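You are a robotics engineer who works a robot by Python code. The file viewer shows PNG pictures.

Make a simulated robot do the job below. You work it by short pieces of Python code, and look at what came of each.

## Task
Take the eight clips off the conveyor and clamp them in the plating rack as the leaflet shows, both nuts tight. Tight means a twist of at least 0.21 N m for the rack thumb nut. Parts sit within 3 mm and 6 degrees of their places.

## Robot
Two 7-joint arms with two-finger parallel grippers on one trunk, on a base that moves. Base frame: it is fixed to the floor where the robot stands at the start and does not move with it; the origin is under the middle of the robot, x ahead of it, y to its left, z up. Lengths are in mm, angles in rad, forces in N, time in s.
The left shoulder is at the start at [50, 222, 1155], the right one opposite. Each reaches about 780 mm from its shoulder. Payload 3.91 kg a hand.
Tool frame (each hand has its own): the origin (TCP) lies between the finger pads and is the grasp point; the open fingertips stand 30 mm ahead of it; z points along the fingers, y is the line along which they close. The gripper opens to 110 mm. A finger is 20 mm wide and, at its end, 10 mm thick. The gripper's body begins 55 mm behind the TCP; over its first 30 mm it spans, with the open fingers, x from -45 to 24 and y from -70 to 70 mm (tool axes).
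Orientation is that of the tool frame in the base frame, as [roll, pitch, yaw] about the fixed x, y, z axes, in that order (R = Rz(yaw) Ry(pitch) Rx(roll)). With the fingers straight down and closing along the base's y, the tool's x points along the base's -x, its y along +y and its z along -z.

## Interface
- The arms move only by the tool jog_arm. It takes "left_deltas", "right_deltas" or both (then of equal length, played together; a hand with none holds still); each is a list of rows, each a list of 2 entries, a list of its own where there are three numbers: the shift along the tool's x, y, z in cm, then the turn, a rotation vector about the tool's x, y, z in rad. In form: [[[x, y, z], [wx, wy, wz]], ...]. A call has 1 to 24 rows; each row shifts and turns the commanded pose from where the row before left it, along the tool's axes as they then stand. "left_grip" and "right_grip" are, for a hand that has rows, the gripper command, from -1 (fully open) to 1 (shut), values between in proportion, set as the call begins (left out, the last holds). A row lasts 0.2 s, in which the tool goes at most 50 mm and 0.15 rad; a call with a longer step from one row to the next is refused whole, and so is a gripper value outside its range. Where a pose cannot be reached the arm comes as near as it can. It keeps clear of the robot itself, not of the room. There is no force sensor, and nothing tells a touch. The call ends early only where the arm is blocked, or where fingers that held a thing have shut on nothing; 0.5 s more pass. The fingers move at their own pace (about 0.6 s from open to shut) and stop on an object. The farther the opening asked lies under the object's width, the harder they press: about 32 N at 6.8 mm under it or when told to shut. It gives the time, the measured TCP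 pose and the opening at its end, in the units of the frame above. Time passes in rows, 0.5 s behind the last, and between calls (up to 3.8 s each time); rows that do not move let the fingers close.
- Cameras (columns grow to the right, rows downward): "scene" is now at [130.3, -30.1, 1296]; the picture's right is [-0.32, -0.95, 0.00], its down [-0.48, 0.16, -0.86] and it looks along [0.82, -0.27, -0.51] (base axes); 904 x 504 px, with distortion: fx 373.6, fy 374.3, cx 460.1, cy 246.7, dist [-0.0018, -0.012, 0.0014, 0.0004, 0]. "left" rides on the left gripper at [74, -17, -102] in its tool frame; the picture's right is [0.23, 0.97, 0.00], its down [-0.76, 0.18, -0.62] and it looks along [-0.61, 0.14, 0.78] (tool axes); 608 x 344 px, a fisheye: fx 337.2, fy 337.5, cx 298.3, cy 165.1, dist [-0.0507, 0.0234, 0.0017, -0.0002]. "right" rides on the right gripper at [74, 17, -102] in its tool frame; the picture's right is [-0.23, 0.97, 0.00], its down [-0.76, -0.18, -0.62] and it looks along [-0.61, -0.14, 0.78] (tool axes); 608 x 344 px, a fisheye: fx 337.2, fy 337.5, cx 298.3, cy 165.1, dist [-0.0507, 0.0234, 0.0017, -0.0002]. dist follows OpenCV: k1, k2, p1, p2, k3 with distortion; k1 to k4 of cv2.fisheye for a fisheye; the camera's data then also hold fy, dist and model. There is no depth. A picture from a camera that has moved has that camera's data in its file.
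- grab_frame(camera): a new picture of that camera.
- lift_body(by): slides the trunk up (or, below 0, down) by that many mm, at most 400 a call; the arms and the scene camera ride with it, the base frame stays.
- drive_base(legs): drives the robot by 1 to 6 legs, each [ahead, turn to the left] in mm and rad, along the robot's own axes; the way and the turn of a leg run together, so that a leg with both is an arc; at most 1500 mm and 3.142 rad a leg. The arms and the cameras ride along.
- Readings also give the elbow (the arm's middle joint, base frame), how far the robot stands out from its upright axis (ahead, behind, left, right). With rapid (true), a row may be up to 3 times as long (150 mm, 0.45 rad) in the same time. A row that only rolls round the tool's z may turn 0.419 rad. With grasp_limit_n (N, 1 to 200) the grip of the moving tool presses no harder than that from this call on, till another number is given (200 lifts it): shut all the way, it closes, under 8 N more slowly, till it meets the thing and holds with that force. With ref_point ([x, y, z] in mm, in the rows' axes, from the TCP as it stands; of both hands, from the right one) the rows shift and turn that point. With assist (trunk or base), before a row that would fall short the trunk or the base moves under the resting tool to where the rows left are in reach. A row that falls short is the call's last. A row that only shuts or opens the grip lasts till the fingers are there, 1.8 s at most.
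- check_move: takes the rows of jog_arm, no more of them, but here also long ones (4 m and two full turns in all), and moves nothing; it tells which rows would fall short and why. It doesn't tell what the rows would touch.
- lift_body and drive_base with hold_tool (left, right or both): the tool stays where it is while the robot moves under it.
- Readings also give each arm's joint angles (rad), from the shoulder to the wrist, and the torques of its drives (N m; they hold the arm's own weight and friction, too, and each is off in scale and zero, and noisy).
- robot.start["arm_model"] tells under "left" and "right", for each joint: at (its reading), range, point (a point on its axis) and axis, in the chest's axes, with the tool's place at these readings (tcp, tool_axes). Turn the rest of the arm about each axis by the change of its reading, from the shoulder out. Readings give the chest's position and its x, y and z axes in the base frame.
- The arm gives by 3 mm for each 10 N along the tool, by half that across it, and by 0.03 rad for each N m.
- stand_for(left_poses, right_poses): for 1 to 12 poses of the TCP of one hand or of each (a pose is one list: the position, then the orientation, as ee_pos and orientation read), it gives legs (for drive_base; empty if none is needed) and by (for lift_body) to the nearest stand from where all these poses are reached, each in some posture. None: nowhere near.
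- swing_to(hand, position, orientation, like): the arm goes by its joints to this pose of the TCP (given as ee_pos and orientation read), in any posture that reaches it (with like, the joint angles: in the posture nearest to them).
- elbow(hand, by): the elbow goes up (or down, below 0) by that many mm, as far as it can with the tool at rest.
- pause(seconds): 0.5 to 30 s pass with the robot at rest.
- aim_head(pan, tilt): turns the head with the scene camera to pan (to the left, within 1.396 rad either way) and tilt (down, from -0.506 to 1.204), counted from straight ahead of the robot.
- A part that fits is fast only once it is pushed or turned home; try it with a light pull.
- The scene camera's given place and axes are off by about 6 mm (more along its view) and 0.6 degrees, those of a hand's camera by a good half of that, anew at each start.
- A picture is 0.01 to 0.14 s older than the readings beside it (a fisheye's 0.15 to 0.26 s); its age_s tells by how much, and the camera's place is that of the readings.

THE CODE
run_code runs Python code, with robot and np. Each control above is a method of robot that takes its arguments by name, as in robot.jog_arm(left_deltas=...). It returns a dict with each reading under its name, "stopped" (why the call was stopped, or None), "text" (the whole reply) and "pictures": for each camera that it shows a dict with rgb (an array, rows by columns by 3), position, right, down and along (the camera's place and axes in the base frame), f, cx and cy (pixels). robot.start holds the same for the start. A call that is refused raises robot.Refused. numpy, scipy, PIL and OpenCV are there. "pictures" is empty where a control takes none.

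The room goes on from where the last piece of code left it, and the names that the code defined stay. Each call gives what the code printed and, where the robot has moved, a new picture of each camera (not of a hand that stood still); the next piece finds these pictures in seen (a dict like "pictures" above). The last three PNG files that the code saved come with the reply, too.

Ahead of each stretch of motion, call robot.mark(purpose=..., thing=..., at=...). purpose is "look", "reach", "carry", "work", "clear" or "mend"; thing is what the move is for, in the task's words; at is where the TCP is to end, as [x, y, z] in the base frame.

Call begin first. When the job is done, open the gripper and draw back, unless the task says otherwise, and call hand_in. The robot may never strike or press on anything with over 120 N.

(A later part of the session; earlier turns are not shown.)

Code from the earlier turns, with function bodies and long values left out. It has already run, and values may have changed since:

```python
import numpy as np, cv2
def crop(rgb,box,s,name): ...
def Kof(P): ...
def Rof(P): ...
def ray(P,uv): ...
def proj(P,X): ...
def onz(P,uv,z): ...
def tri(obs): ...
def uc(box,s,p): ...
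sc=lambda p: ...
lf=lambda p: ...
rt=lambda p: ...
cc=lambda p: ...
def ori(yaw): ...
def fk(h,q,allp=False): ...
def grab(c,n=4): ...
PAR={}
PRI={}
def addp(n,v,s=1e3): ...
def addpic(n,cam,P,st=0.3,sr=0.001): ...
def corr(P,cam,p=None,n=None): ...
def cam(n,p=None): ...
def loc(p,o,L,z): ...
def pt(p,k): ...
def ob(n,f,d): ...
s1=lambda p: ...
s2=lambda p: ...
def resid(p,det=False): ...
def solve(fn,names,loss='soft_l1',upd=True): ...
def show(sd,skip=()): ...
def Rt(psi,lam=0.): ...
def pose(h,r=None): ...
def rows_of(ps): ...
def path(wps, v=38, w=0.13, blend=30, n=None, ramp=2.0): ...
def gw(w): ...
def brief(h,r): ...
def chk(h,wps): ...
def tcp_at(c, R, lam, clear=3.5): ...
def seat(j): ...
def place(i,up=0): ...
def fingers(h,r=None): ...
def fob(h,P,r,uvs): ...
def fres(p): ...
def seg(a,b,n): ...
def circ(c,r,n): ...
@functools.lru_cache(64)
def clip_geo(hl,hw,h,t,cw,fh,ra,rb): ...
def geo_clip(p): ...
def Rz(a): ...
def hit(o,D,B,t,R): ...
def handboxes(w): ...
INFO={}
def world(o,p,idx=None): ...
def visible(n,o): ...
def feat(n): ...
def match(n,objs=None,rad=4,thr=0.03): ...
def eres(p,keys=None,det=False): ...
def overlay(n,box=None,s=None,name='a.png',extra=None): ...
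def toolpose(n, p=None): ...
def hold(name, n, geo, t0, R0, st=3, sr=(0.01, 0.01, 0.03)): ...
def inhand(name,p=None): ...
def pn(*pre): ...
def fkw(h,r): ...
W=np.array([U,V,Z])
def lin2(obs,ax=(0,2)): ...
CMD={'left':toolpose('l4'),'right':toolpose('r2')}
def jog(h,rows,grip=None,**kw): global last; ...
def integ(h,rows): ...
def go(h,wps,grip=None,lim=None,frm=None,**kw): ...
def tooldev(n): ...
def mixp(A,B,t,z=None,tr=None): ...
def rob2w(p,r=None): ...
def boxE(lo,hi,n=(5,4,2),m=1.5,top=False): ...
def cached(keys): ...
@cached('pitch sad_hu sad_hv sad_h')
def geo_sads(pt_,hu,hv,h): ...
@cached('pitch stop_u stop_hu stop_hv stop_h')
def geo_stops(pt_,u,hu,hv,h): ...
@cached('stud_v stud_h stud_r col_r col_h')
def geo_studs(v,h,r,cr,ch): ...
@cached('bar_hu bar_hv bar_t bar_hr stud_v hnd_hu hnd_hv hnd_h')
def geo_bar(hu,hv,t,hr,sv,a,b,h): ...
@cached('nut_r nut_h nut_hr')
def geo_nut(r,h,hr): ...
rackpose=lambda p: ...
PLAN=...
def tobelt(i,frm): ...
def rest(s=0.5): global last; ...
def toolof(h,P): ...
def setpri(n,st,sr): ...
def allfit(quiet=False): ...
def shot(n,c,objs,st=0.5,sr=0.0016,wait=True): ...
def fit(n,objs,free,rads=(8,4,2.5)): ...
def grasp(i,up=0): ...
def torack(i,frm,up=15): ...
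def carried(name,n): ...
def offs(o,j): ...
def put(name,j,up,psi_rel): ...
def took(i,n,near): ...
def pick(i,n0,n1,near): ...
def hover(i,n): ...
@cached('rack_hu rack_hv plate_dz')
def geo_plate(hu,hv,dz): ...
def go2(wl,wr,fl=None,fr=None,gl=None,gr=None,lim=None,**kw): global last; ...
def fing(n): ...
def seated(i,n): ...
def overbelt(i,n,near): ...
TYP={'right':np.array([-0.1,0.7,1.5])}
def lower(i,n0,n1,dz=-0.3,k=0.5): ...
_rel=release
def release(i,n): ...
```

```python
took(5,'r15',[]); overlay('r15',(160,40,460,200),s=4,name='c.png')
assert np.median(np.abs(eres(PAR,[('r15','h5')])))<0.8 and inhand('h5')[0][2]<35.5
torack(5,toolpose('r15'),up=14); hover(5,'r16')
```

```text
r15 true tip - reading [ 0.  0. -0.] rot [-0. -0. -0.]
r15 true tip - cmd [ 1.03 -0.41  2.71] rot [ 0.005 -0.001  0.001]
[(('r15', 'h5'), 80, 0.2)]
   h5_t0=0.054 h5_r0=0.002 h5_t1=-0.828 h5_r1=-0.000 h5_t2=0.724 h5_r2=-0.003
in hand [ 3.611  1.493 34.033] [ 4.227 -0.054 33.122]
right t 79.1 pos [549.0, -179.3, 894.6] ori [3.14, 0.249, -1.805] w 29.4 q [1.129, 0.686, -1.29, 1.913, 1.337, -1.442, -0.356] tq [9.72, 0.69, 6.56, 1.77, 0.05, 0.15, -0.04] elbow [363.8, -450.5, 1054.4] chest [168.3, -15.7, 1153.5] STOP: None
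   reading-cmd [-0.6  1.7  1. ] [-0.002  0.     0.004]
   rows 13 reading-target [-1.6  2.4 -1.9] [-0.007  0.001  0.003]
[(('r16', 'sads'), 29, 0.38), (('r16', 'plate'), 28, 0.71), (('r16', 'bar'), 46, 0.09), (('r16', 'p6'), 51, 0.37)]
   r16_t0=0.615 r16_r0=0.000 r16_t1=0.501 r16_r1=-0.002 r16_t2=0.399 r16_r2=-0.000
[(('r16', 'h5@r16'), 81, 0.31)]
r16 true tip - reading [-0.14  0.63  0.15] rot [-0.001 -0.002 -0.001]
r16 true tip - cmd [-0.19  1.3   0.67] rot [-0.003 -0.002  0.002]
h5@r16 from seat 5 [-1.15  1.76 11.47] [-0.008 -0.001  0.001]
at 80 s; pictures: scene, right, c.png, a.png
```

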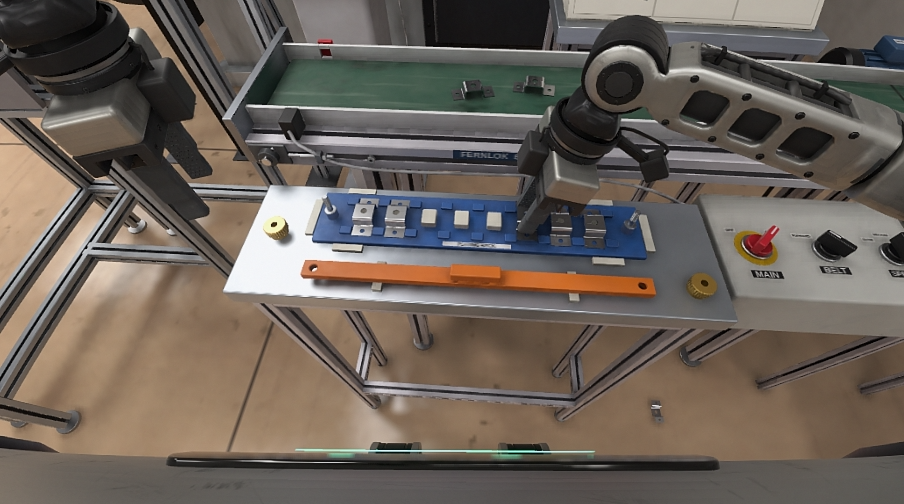

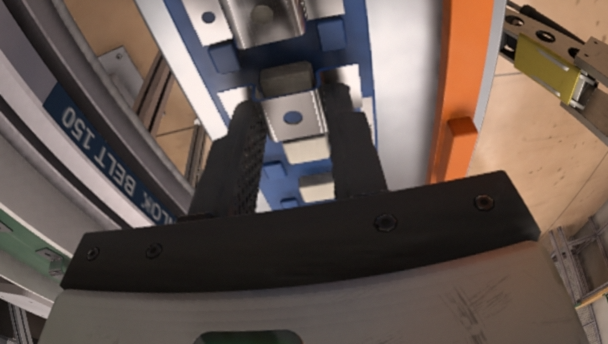

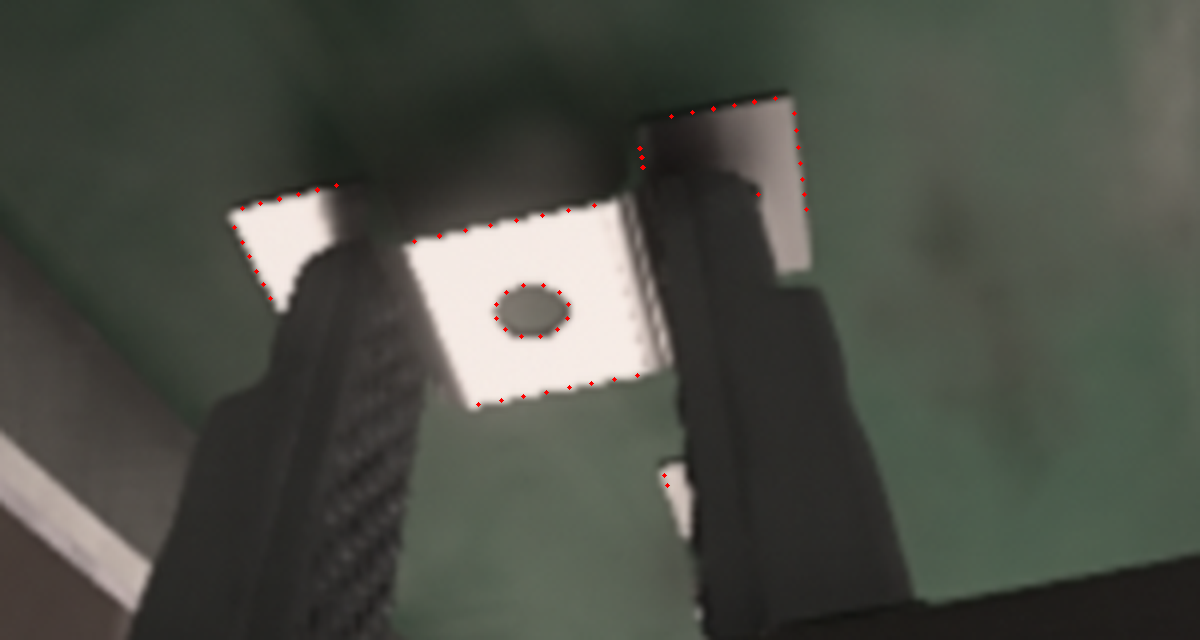

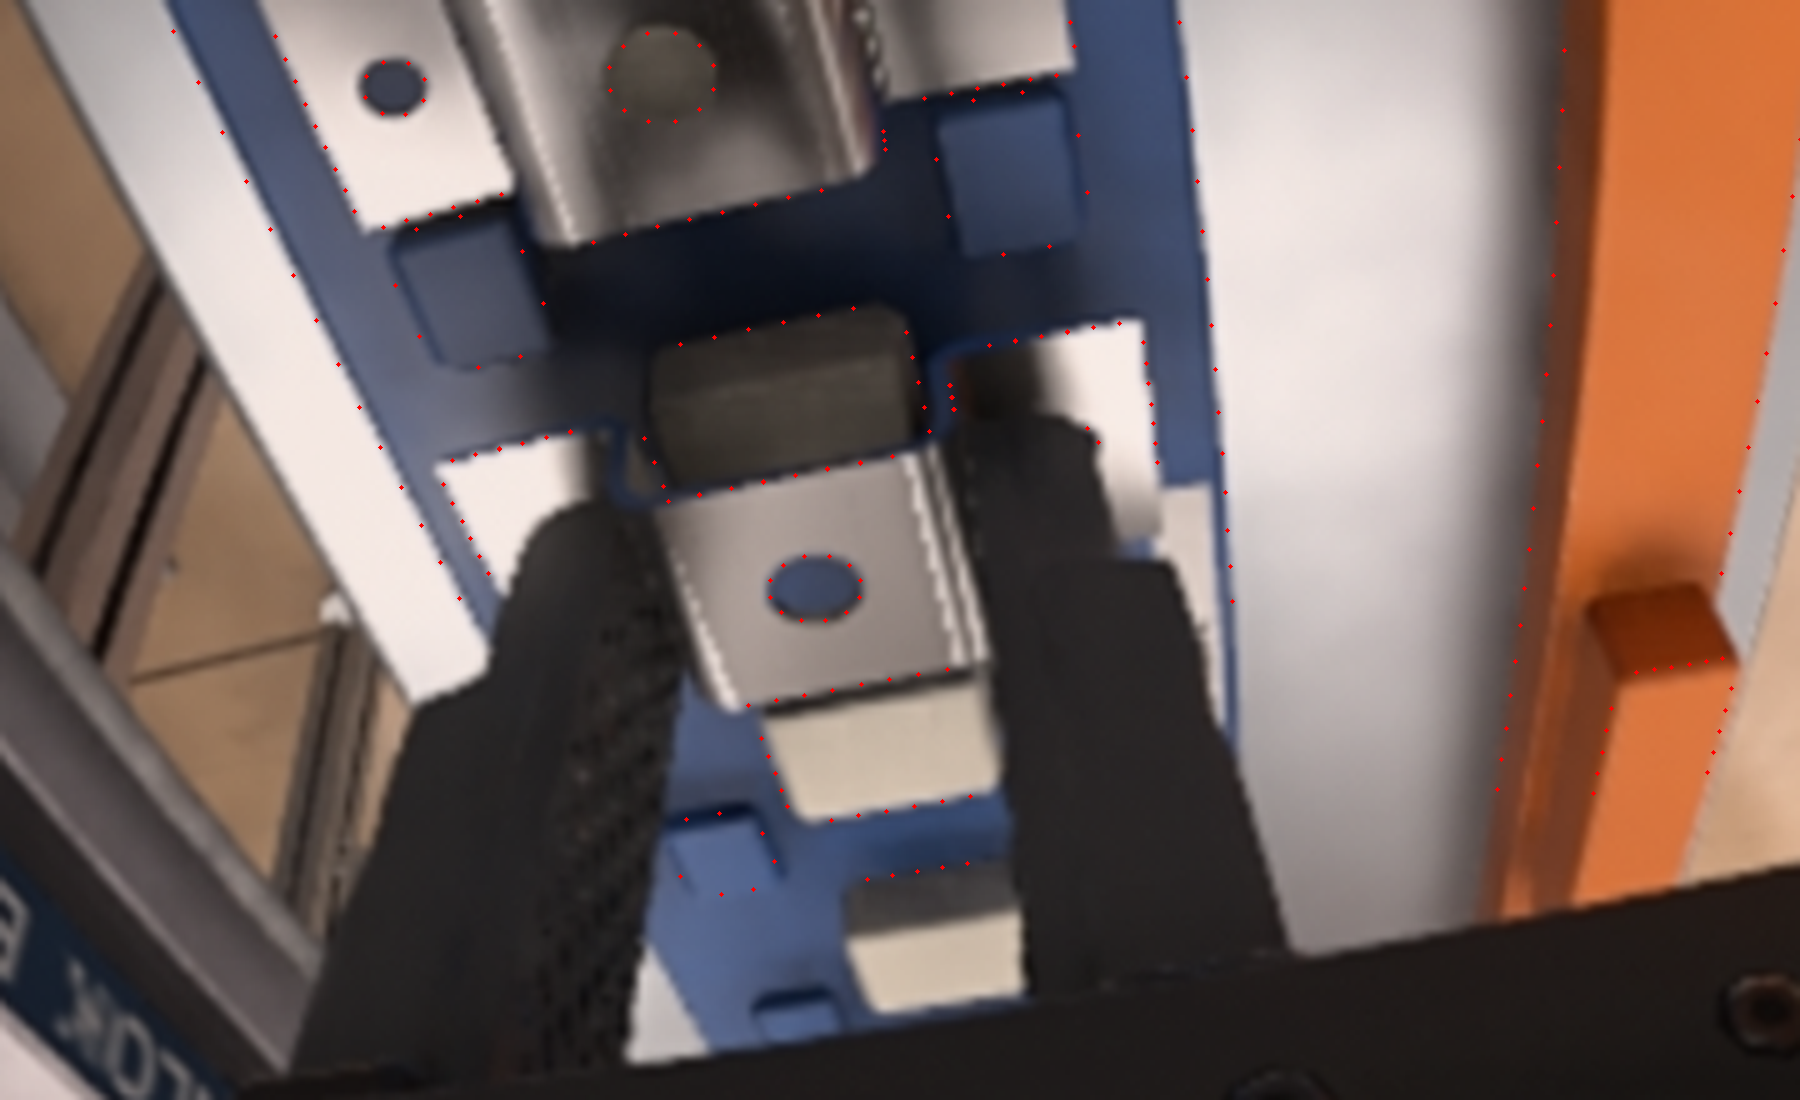

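```python
def lower(i,n0,n1,dz=-0.3,k=0.5):
    h,_,_,j,o=PLAN[i]; A=toolpose(n0); Cm=INFO[n0]['cmd'][h]; e=A[0]+30*A[1][:,2]-Cm[0]-30*Cm[1][:,2]; F=(A[0]+k*(W.T@TYP[h]-e),A[1])
    B=put(f'h{i}',j,dz,o); go(h,[mixp(F,B,1,F[0][2]-1.5),B],frm=F,v=7,blend=0); hover(i,n1)
def cmdpose(h): return CMD[h][0]+W.T@TYP[h],CMD[h][1]
lower(5,'r16','r17')
if seated(5,'r17'):
    A=release(5,'r17'); tobelt(4,cmdpose('right')); overbelt(4,'r18',['c3'])
```

```text
right t 80.5 pos [550.7, -182.1, 881.1] ori [-3.141, 0.258, -1.804] w 29.7 q [1.105, 0.696, -1.297, 1.902, 1.319, -1.41, -0.379] tq [8.45, -0.28, 5.83, 1.51, -0.11, 0.29, 0.06] elbow [361.2, -454.9, 1048.4] chest [168.1, -15.7, 1153.6] STOP: None
   reading-cmd [0.6 1.2 0.1] [-0.001 -0.003  0.006]
   rows 4 reading-target [ 0.8  0.  -1.1] [ 0.002 -0.001  0.003]
[(('r17', 'sads'), 23, 0.38), (('r17', 'plate'), 29, 0.44), (('r17', 'bar'), 35, 0.07), (('r17', 'p6'), 77, 0.3)]
   r17_t0=0.846 r17_r0=0.000 r17_t1=0.823 r17_r1=-0.001 r17_t2=-0.717 r17_r2=-0.001
[(('r17', 'h5@r17'), 58, 0.22)]
r17 true tip - reading [-0.58  0.01  1.09] rot [-0.001 -0.001 -0.001]
r17 true tip - cmd [-0.01  0.55  1.72] rot [-0.002 -0.007  0.004]
h5@r17 from seat 5 [ 0.12 -0.53 -0.07] [ 0.001 -0.004  0.001]
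right t 81.6 pos [550.1, -182.2, 881.3] ori [-3.139, 0.258, -1.804] w 44.5 q [1.101, 0.696, -1.299, 1.906, 1.316, -1.408, -0.375] tq [9.43, -0.24, 6.41, 1.02, -0.01, 0.08, -0.06] elbow [355.5, -456.9, 1050.2] chest [168.1, -15.7, 1153.5] STOP: None
   reading-cmd [0.  1.  0.3] [-0.001 -0.005  0.005]
right t 85.5 pos [765.6, -242.2, 957.7] ori [-3.141, 0.13, 2.783] w 44.5 q [1.447, 0.119, -1.241, 0.677, 1.164, -1.569, 0.696] tq [14.28, -0.3, 4.17, 1.71, -0.14, 0.07, 0.05] elbow [466.4, -312.3, 1123.3] chest [168.3, -15.8, 1153.5] STOP: None
   reading-cmd [-0.3  0.7  1.4] [-0.001  0.    -0.   ]
   rows 17 reading-target [-0.2 -0.2 -0.3] [-0.001  0.    -0.   ]
[(('r18', 'c4'), 105, 0.19), (('r18', 'c3'), 68, 0.2)]
   r18_t0=0.205 r18_r0=0.001 r18_t1=0.000 r18_r1=0.001 r18_t2=-0.501 r18_r2=-0.000
r18 true tip - reading [-0.3   0.41  0.31] rot [0.    0.    0.001]
r18 true tip - cmd [-0.6   0.96  1.09] rot [ 0.001 -0.001  0.002]
at 86 s; pictures: scene, right, a.png, b.png, c.png
```

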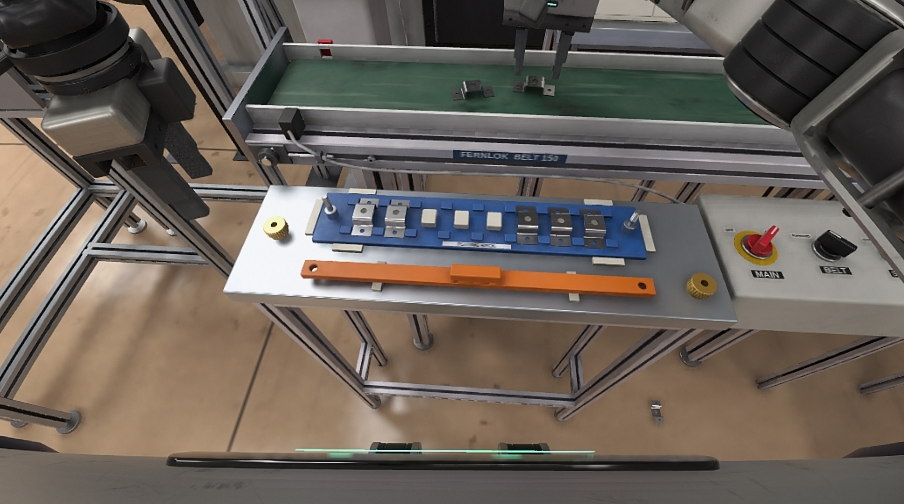

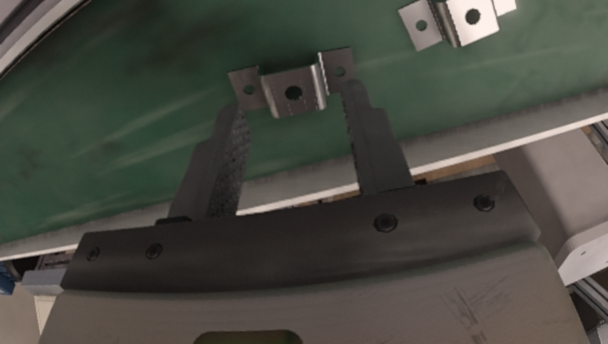

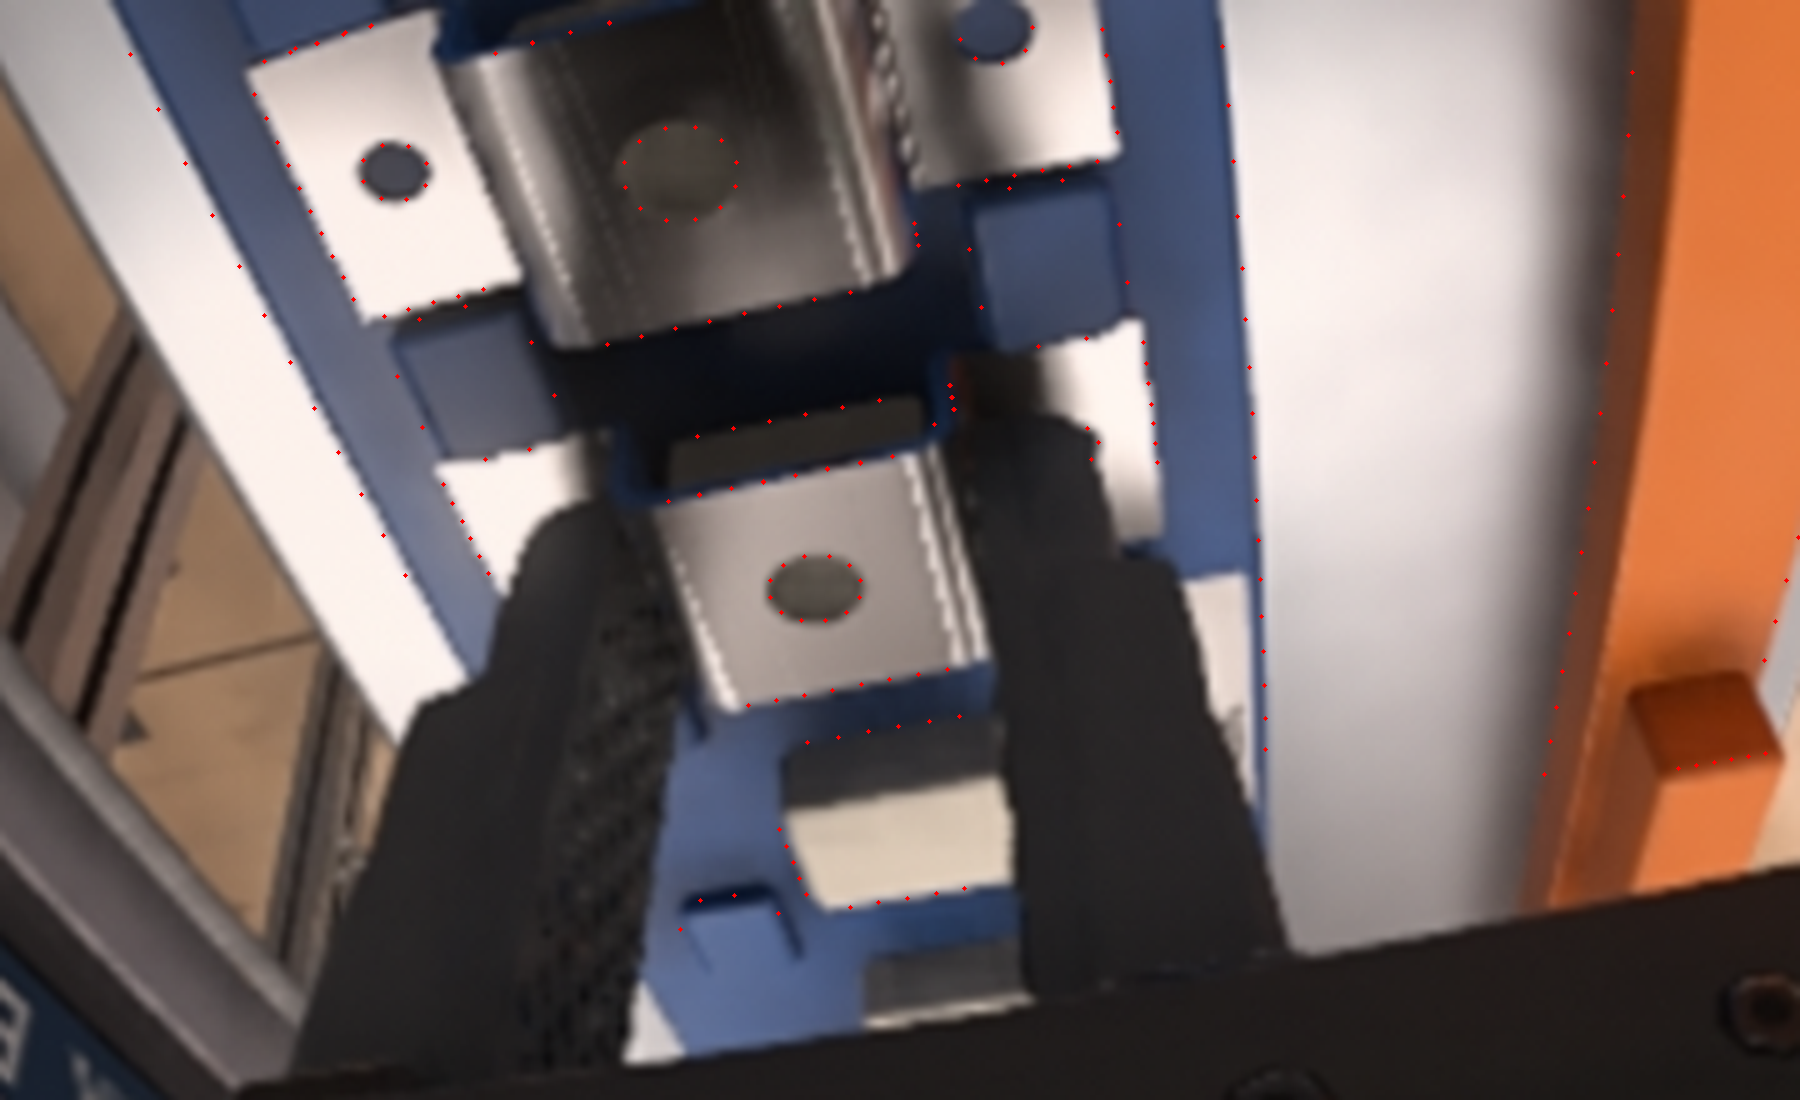

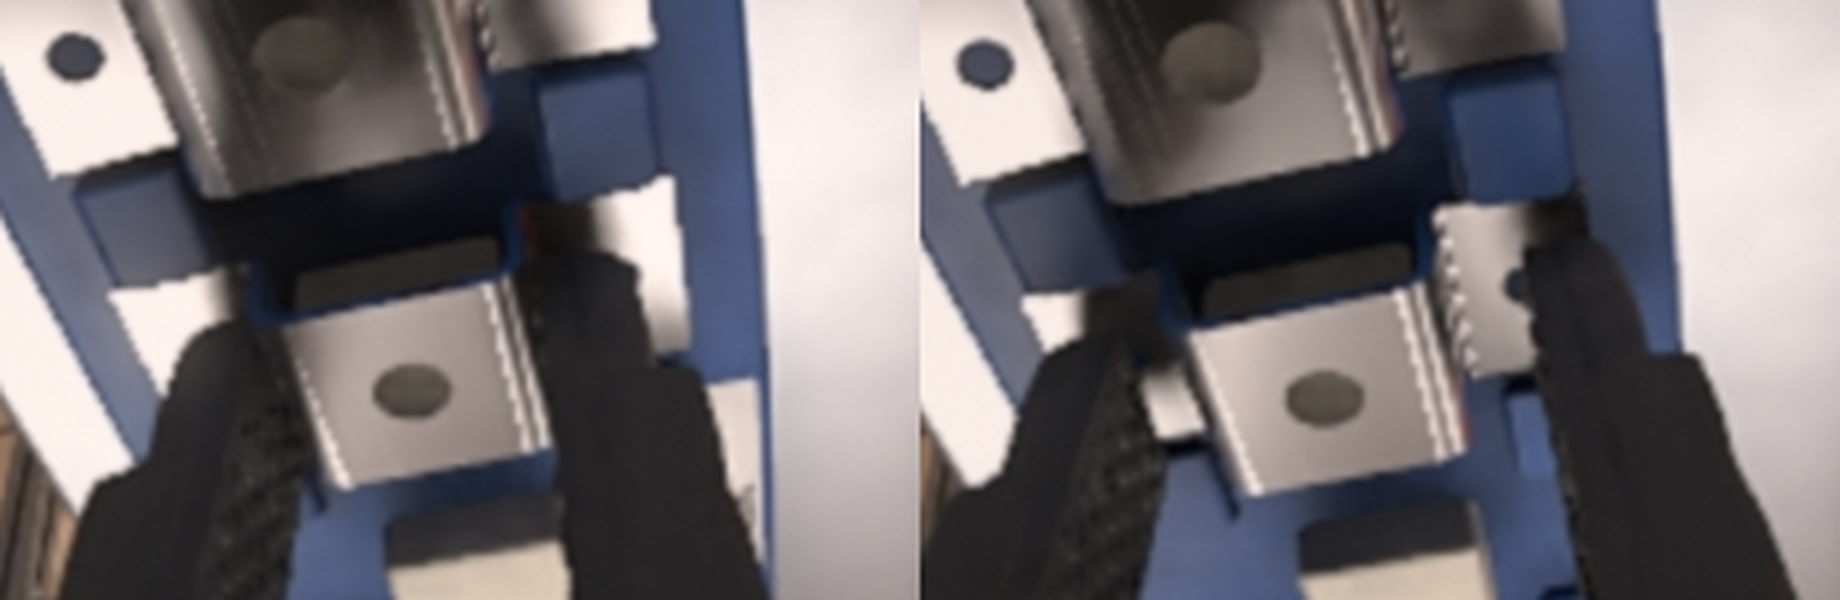

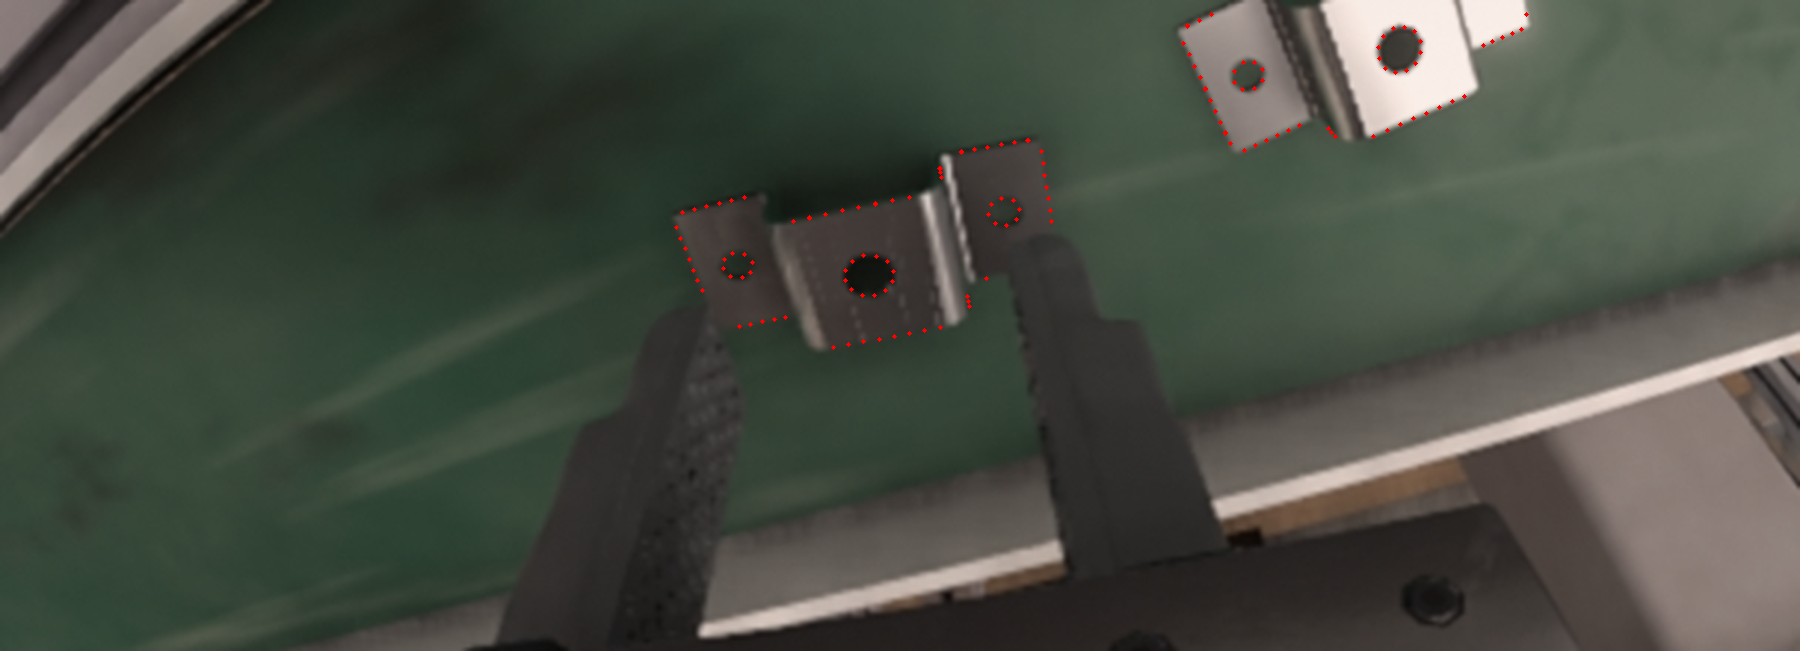

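```python
TYP['right']=np.array([-0.1,0.85,1.5])
pick(4,'r18','r19',['c3'])
torack(4,cmdpose('right'),up=14); hover(4,'r20')
```

```text
right t 87.1 pos [766.5, -242.5, 932.8] ori [3.141, 0.13, 2.785] w 44.5 q [1.408, 0.11, -1.244, 0.66, 1.145, -1.525, 0.688] tq [13.54, -0.47, 4.01, 1.77, -0.07, 0.07, 0.07] elbow [463.4, -312.4, 1113.5] chest [168.2, -15.7, 1153.5] STOP: None
   reading-cmd [ 0.1  0.6 -0.1] [ 0.001 -0.001  0.004]
   rows 4 reading-target [ 0.7 -0.3 -1.2] [ 0.001 -0.     0.002]
right t 88.7 pos [766.2, -242.4, 932.8] ori [3.142, 0.134, 2.785] w 29.7 q [1.407, 0.113, -1.244, 0.668, 1.143, -1.524, 0.693] tq [13.09, -0.96, 3.8, 1.42, 0.04, -0.15, -0.01] elbow [467.2, -307.5, 1112.0] chest [168.1, -15.7, 1153.5] STOP: None
   reading-cmd [-0.2  0.6 -0.1] [-0.    -0.004  0.004]
[(('r19', 'c3'), 101, 0.12)]
   r19_t0=0.362 r19_r0=0.000 r19_t1=0.485 r19_r1=-0.000 r19_t2=-0.029 r19_r2=0.001
r19 true tip - reading [0.4  0.25 0.36] rot [ 0.  0. -0.]
r19 true tip - cmd [-0.05  1.47  0.25] rot [ 0.    -0.005  0.004]
[(('r19', 'h4'), 76, 0.16)]
   h4_t0=-0.087 h4_r0=0.000 h4_t1=-0.303 h4_r1=0.002 h4_t2=-0.472 h4_r2=-0.004
in hand [ 1.66  -0.548 31.452] [ 1.423 -0.087 31.961]
right t 92.8 pos [561.8, -137.3, 892.9] ori [3.138, 0.133, -1.802] w 29.7 q [1.187, 0.483, -1.347, 1.806, 1.286, -1.557, -0.25] tq [10.32, -0.96, 6.47, 1.36, -0.03, 0.05, 0.04] elbow [404.3, -405.1, 1059.4] chest [167.9, -16.5, 1153.6] STOP: None
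   reading-cmd [ 0.8  1.6 -0.9] [-0.002  0.002  0.005]
   rows 18 reading-target [ 0.9  0.8 -2.4] [-0.002  0.002  0.005]
[(('r20', 'sads'), 22, 0.43), (('r20', 'plate'), 27, 0.78), (('r20', 'bar'), 55, 0.3), (('r20', 'p5'), 56, 0.35)]
   r20_t0=0.301 r20_r0=0.001 r20_t1=-0.134 r20_r1=-0.002 r20_t2=-0.880 r20_r2=0.001
[(('r20', 'h4@r20'), 78, 0.45)]
r20 true tip - reading [-0.13 -0.8   0.46] rot [-0.001 -0.001 -0.003]
r20 true tip - cmd [ 0.08  1.16 -0.22] rot [-0.002  0.003 -0.   ]
h4@r20 from seat 4 [ 0.18  0.31 11.98] [-0.002  0.003 -0.   ]
at 93 s; pictures: scene, right, c.png, a.png
```

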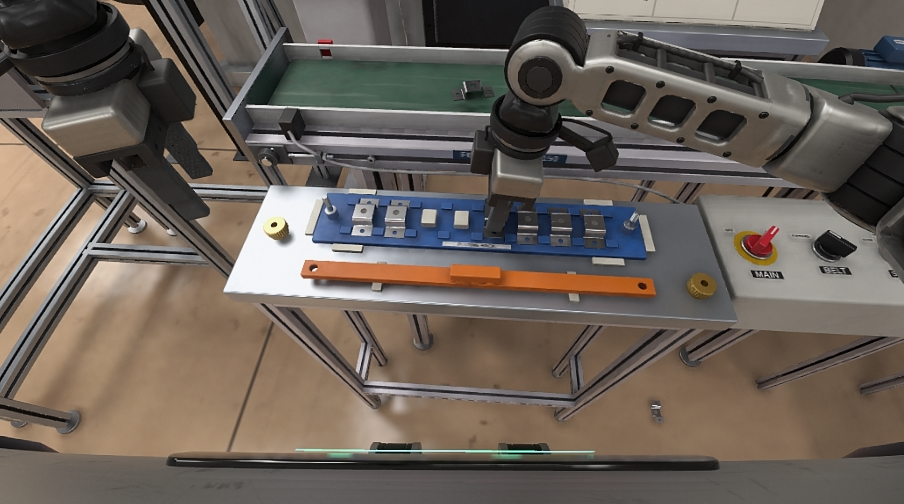

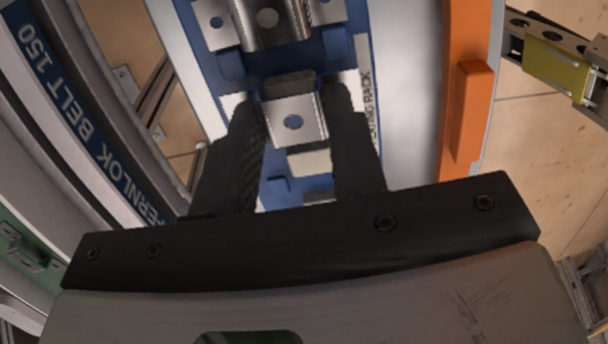

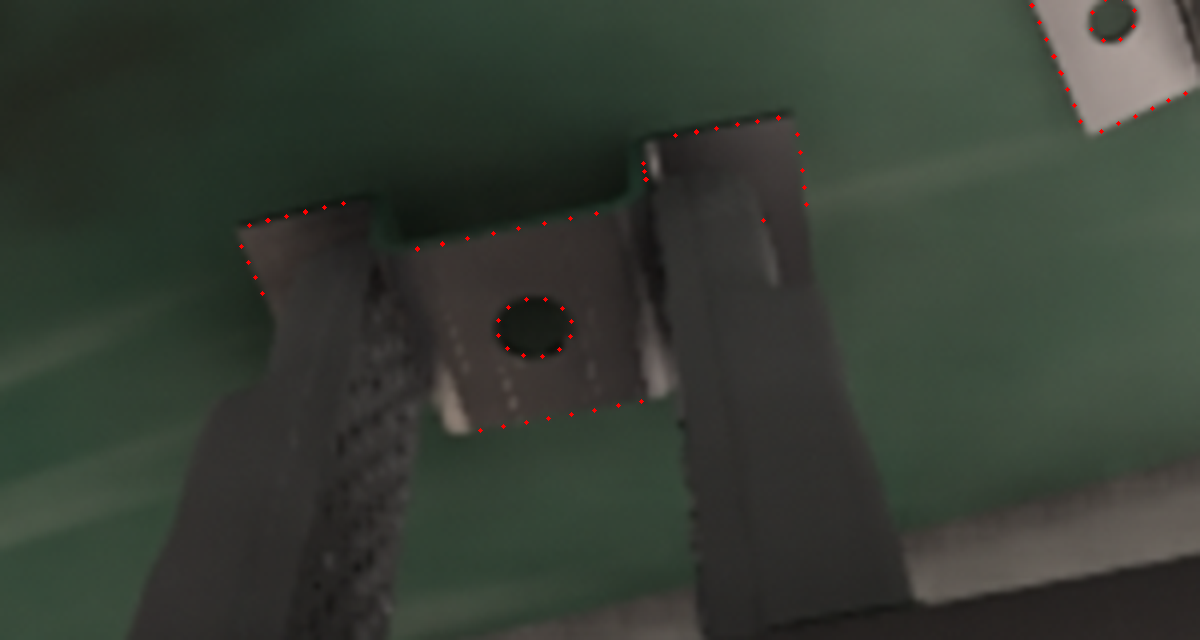

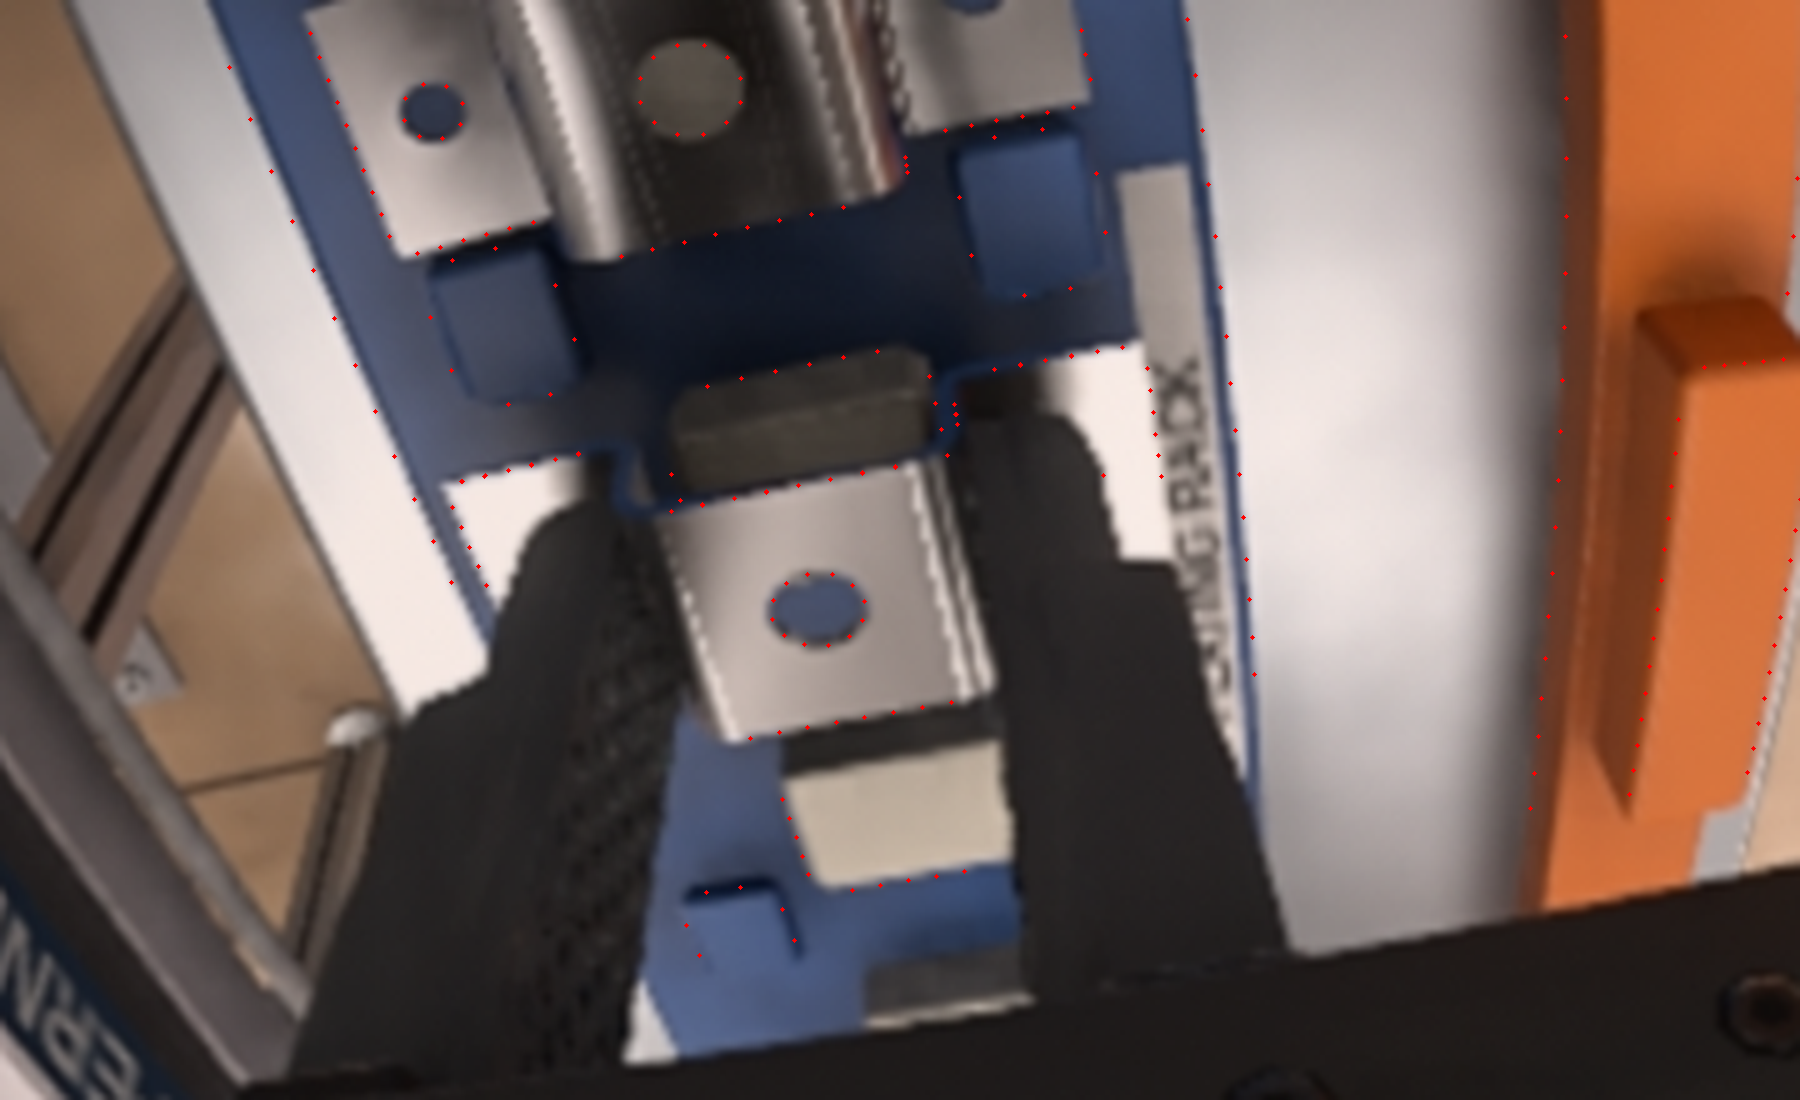

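```python
TYP['right']=np.array([-0.1,0.85,0.9])
lower(4,'r20','r21')
if seated(4,'r21'):
    A=release(4,'r21'); tobelt(3,cmdpose('right')); overbelt(3,'r22',[])
```

```text
right t 94.3 pos [561.2, -136.6, 882.0] ori [-3.139, 0.133, -1.803] w 29.7 q [1.164, 0.485, -1.361, 1.803, 1.255, -1.531, -0.255] tq [9.6, -1.24, 6.28, 1.1, -0.14, 0.04, -0.05] elbow [403.3, -409.2, 1049.8] chest [167.9, -16.4, 1153.7] STOP: None
   reading-cmd [0.2 2.3 1.4] [-0.003 -0.001  0.003]
   rows 4 reading-target [0.2 1.3 1. ] [-0.002 -0.004  0.003]
[(('r21', 'sads'), 17, 0.27), (('r21', 'plate'), 27, 0.57), (('r21', 'bar'), 47, 0.54), (('r21', 'p5'), 68, 0.32)]
   r21_t0=0.471 r21_r0=0.002 r21_t1=-0.437 r21_r1=-0.003 r21_t2=-0.047 r21_r2=0.001
[(('r21', 'h4@r21'), 56, 0.42)]
r21 true tip - reading [-0.15 -0.53 -0.43] rot [-0.002 -0.001 -0.003]
r21 true tip - cmd [0.27 0.49 0.5 ] rot [-0.004 -0.003 -0.001]
h4@r21 from seat 4 [ 0.33 -0.5  -0.44] [-0.003 -0.006 -0.001]
right t 95.4 pos [561.7, -136.7, 881.9] ori [-3.138, 0.135, -1.802] w 44.3 q [1.164, 0.485, -1.361, 1.799, 1.255, -1.531, -0.257] tq [9.43, -1.21, 5.51, 1.82, 0.18, -0.17, 0.02] elbow [403.6, -407.7, 1052.6] chest [167.9, -16.4, 1153.6] STOP: None
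   reading-cmd [0.7 2.4 1.3] [-0.001 -0.002  0.004]
right t 98.7 pos [770.8, -145.7, 957.9] ori [-3.142, 0.192, 3.125] w 44.7 q [1.44, -0.033, -1.244, 0.682, 1.136, -1.506, 0.511] tq [13.96, -1.65, 4.2, 1.44, -0.12, 0.15, -0.03] elbow [477.8, -267.7, 1123.7] chest [168.3, -15.0, 1153.2] STOP: None
   reading-cmd [-0.2  1.7  0.5] [ 0.001 -0.002 -0.   ]
   rows 14 reading-target [-0.1  0.8 -0.4] [ 0.001 -0.002 -0.   ]
[(('r22', 'c3'), 105, 0.21)]
   r22_t0=-0.367 r22_r0=0.001 r22_t1=-0.151 r22_r1=-0.000 r22_t2=-0.244 r22_r2=-0.000
r22 true tip - reading [-0.35 -0.45 -0.03] rot [-0.001  0.001 -0.   ]
r22 true tip - cmd [-0.65  0.19  0.59] rot [-0.    -0.004  0.002]
at 99 s; pictures: scene, right, a.png, b.png, c.png
```

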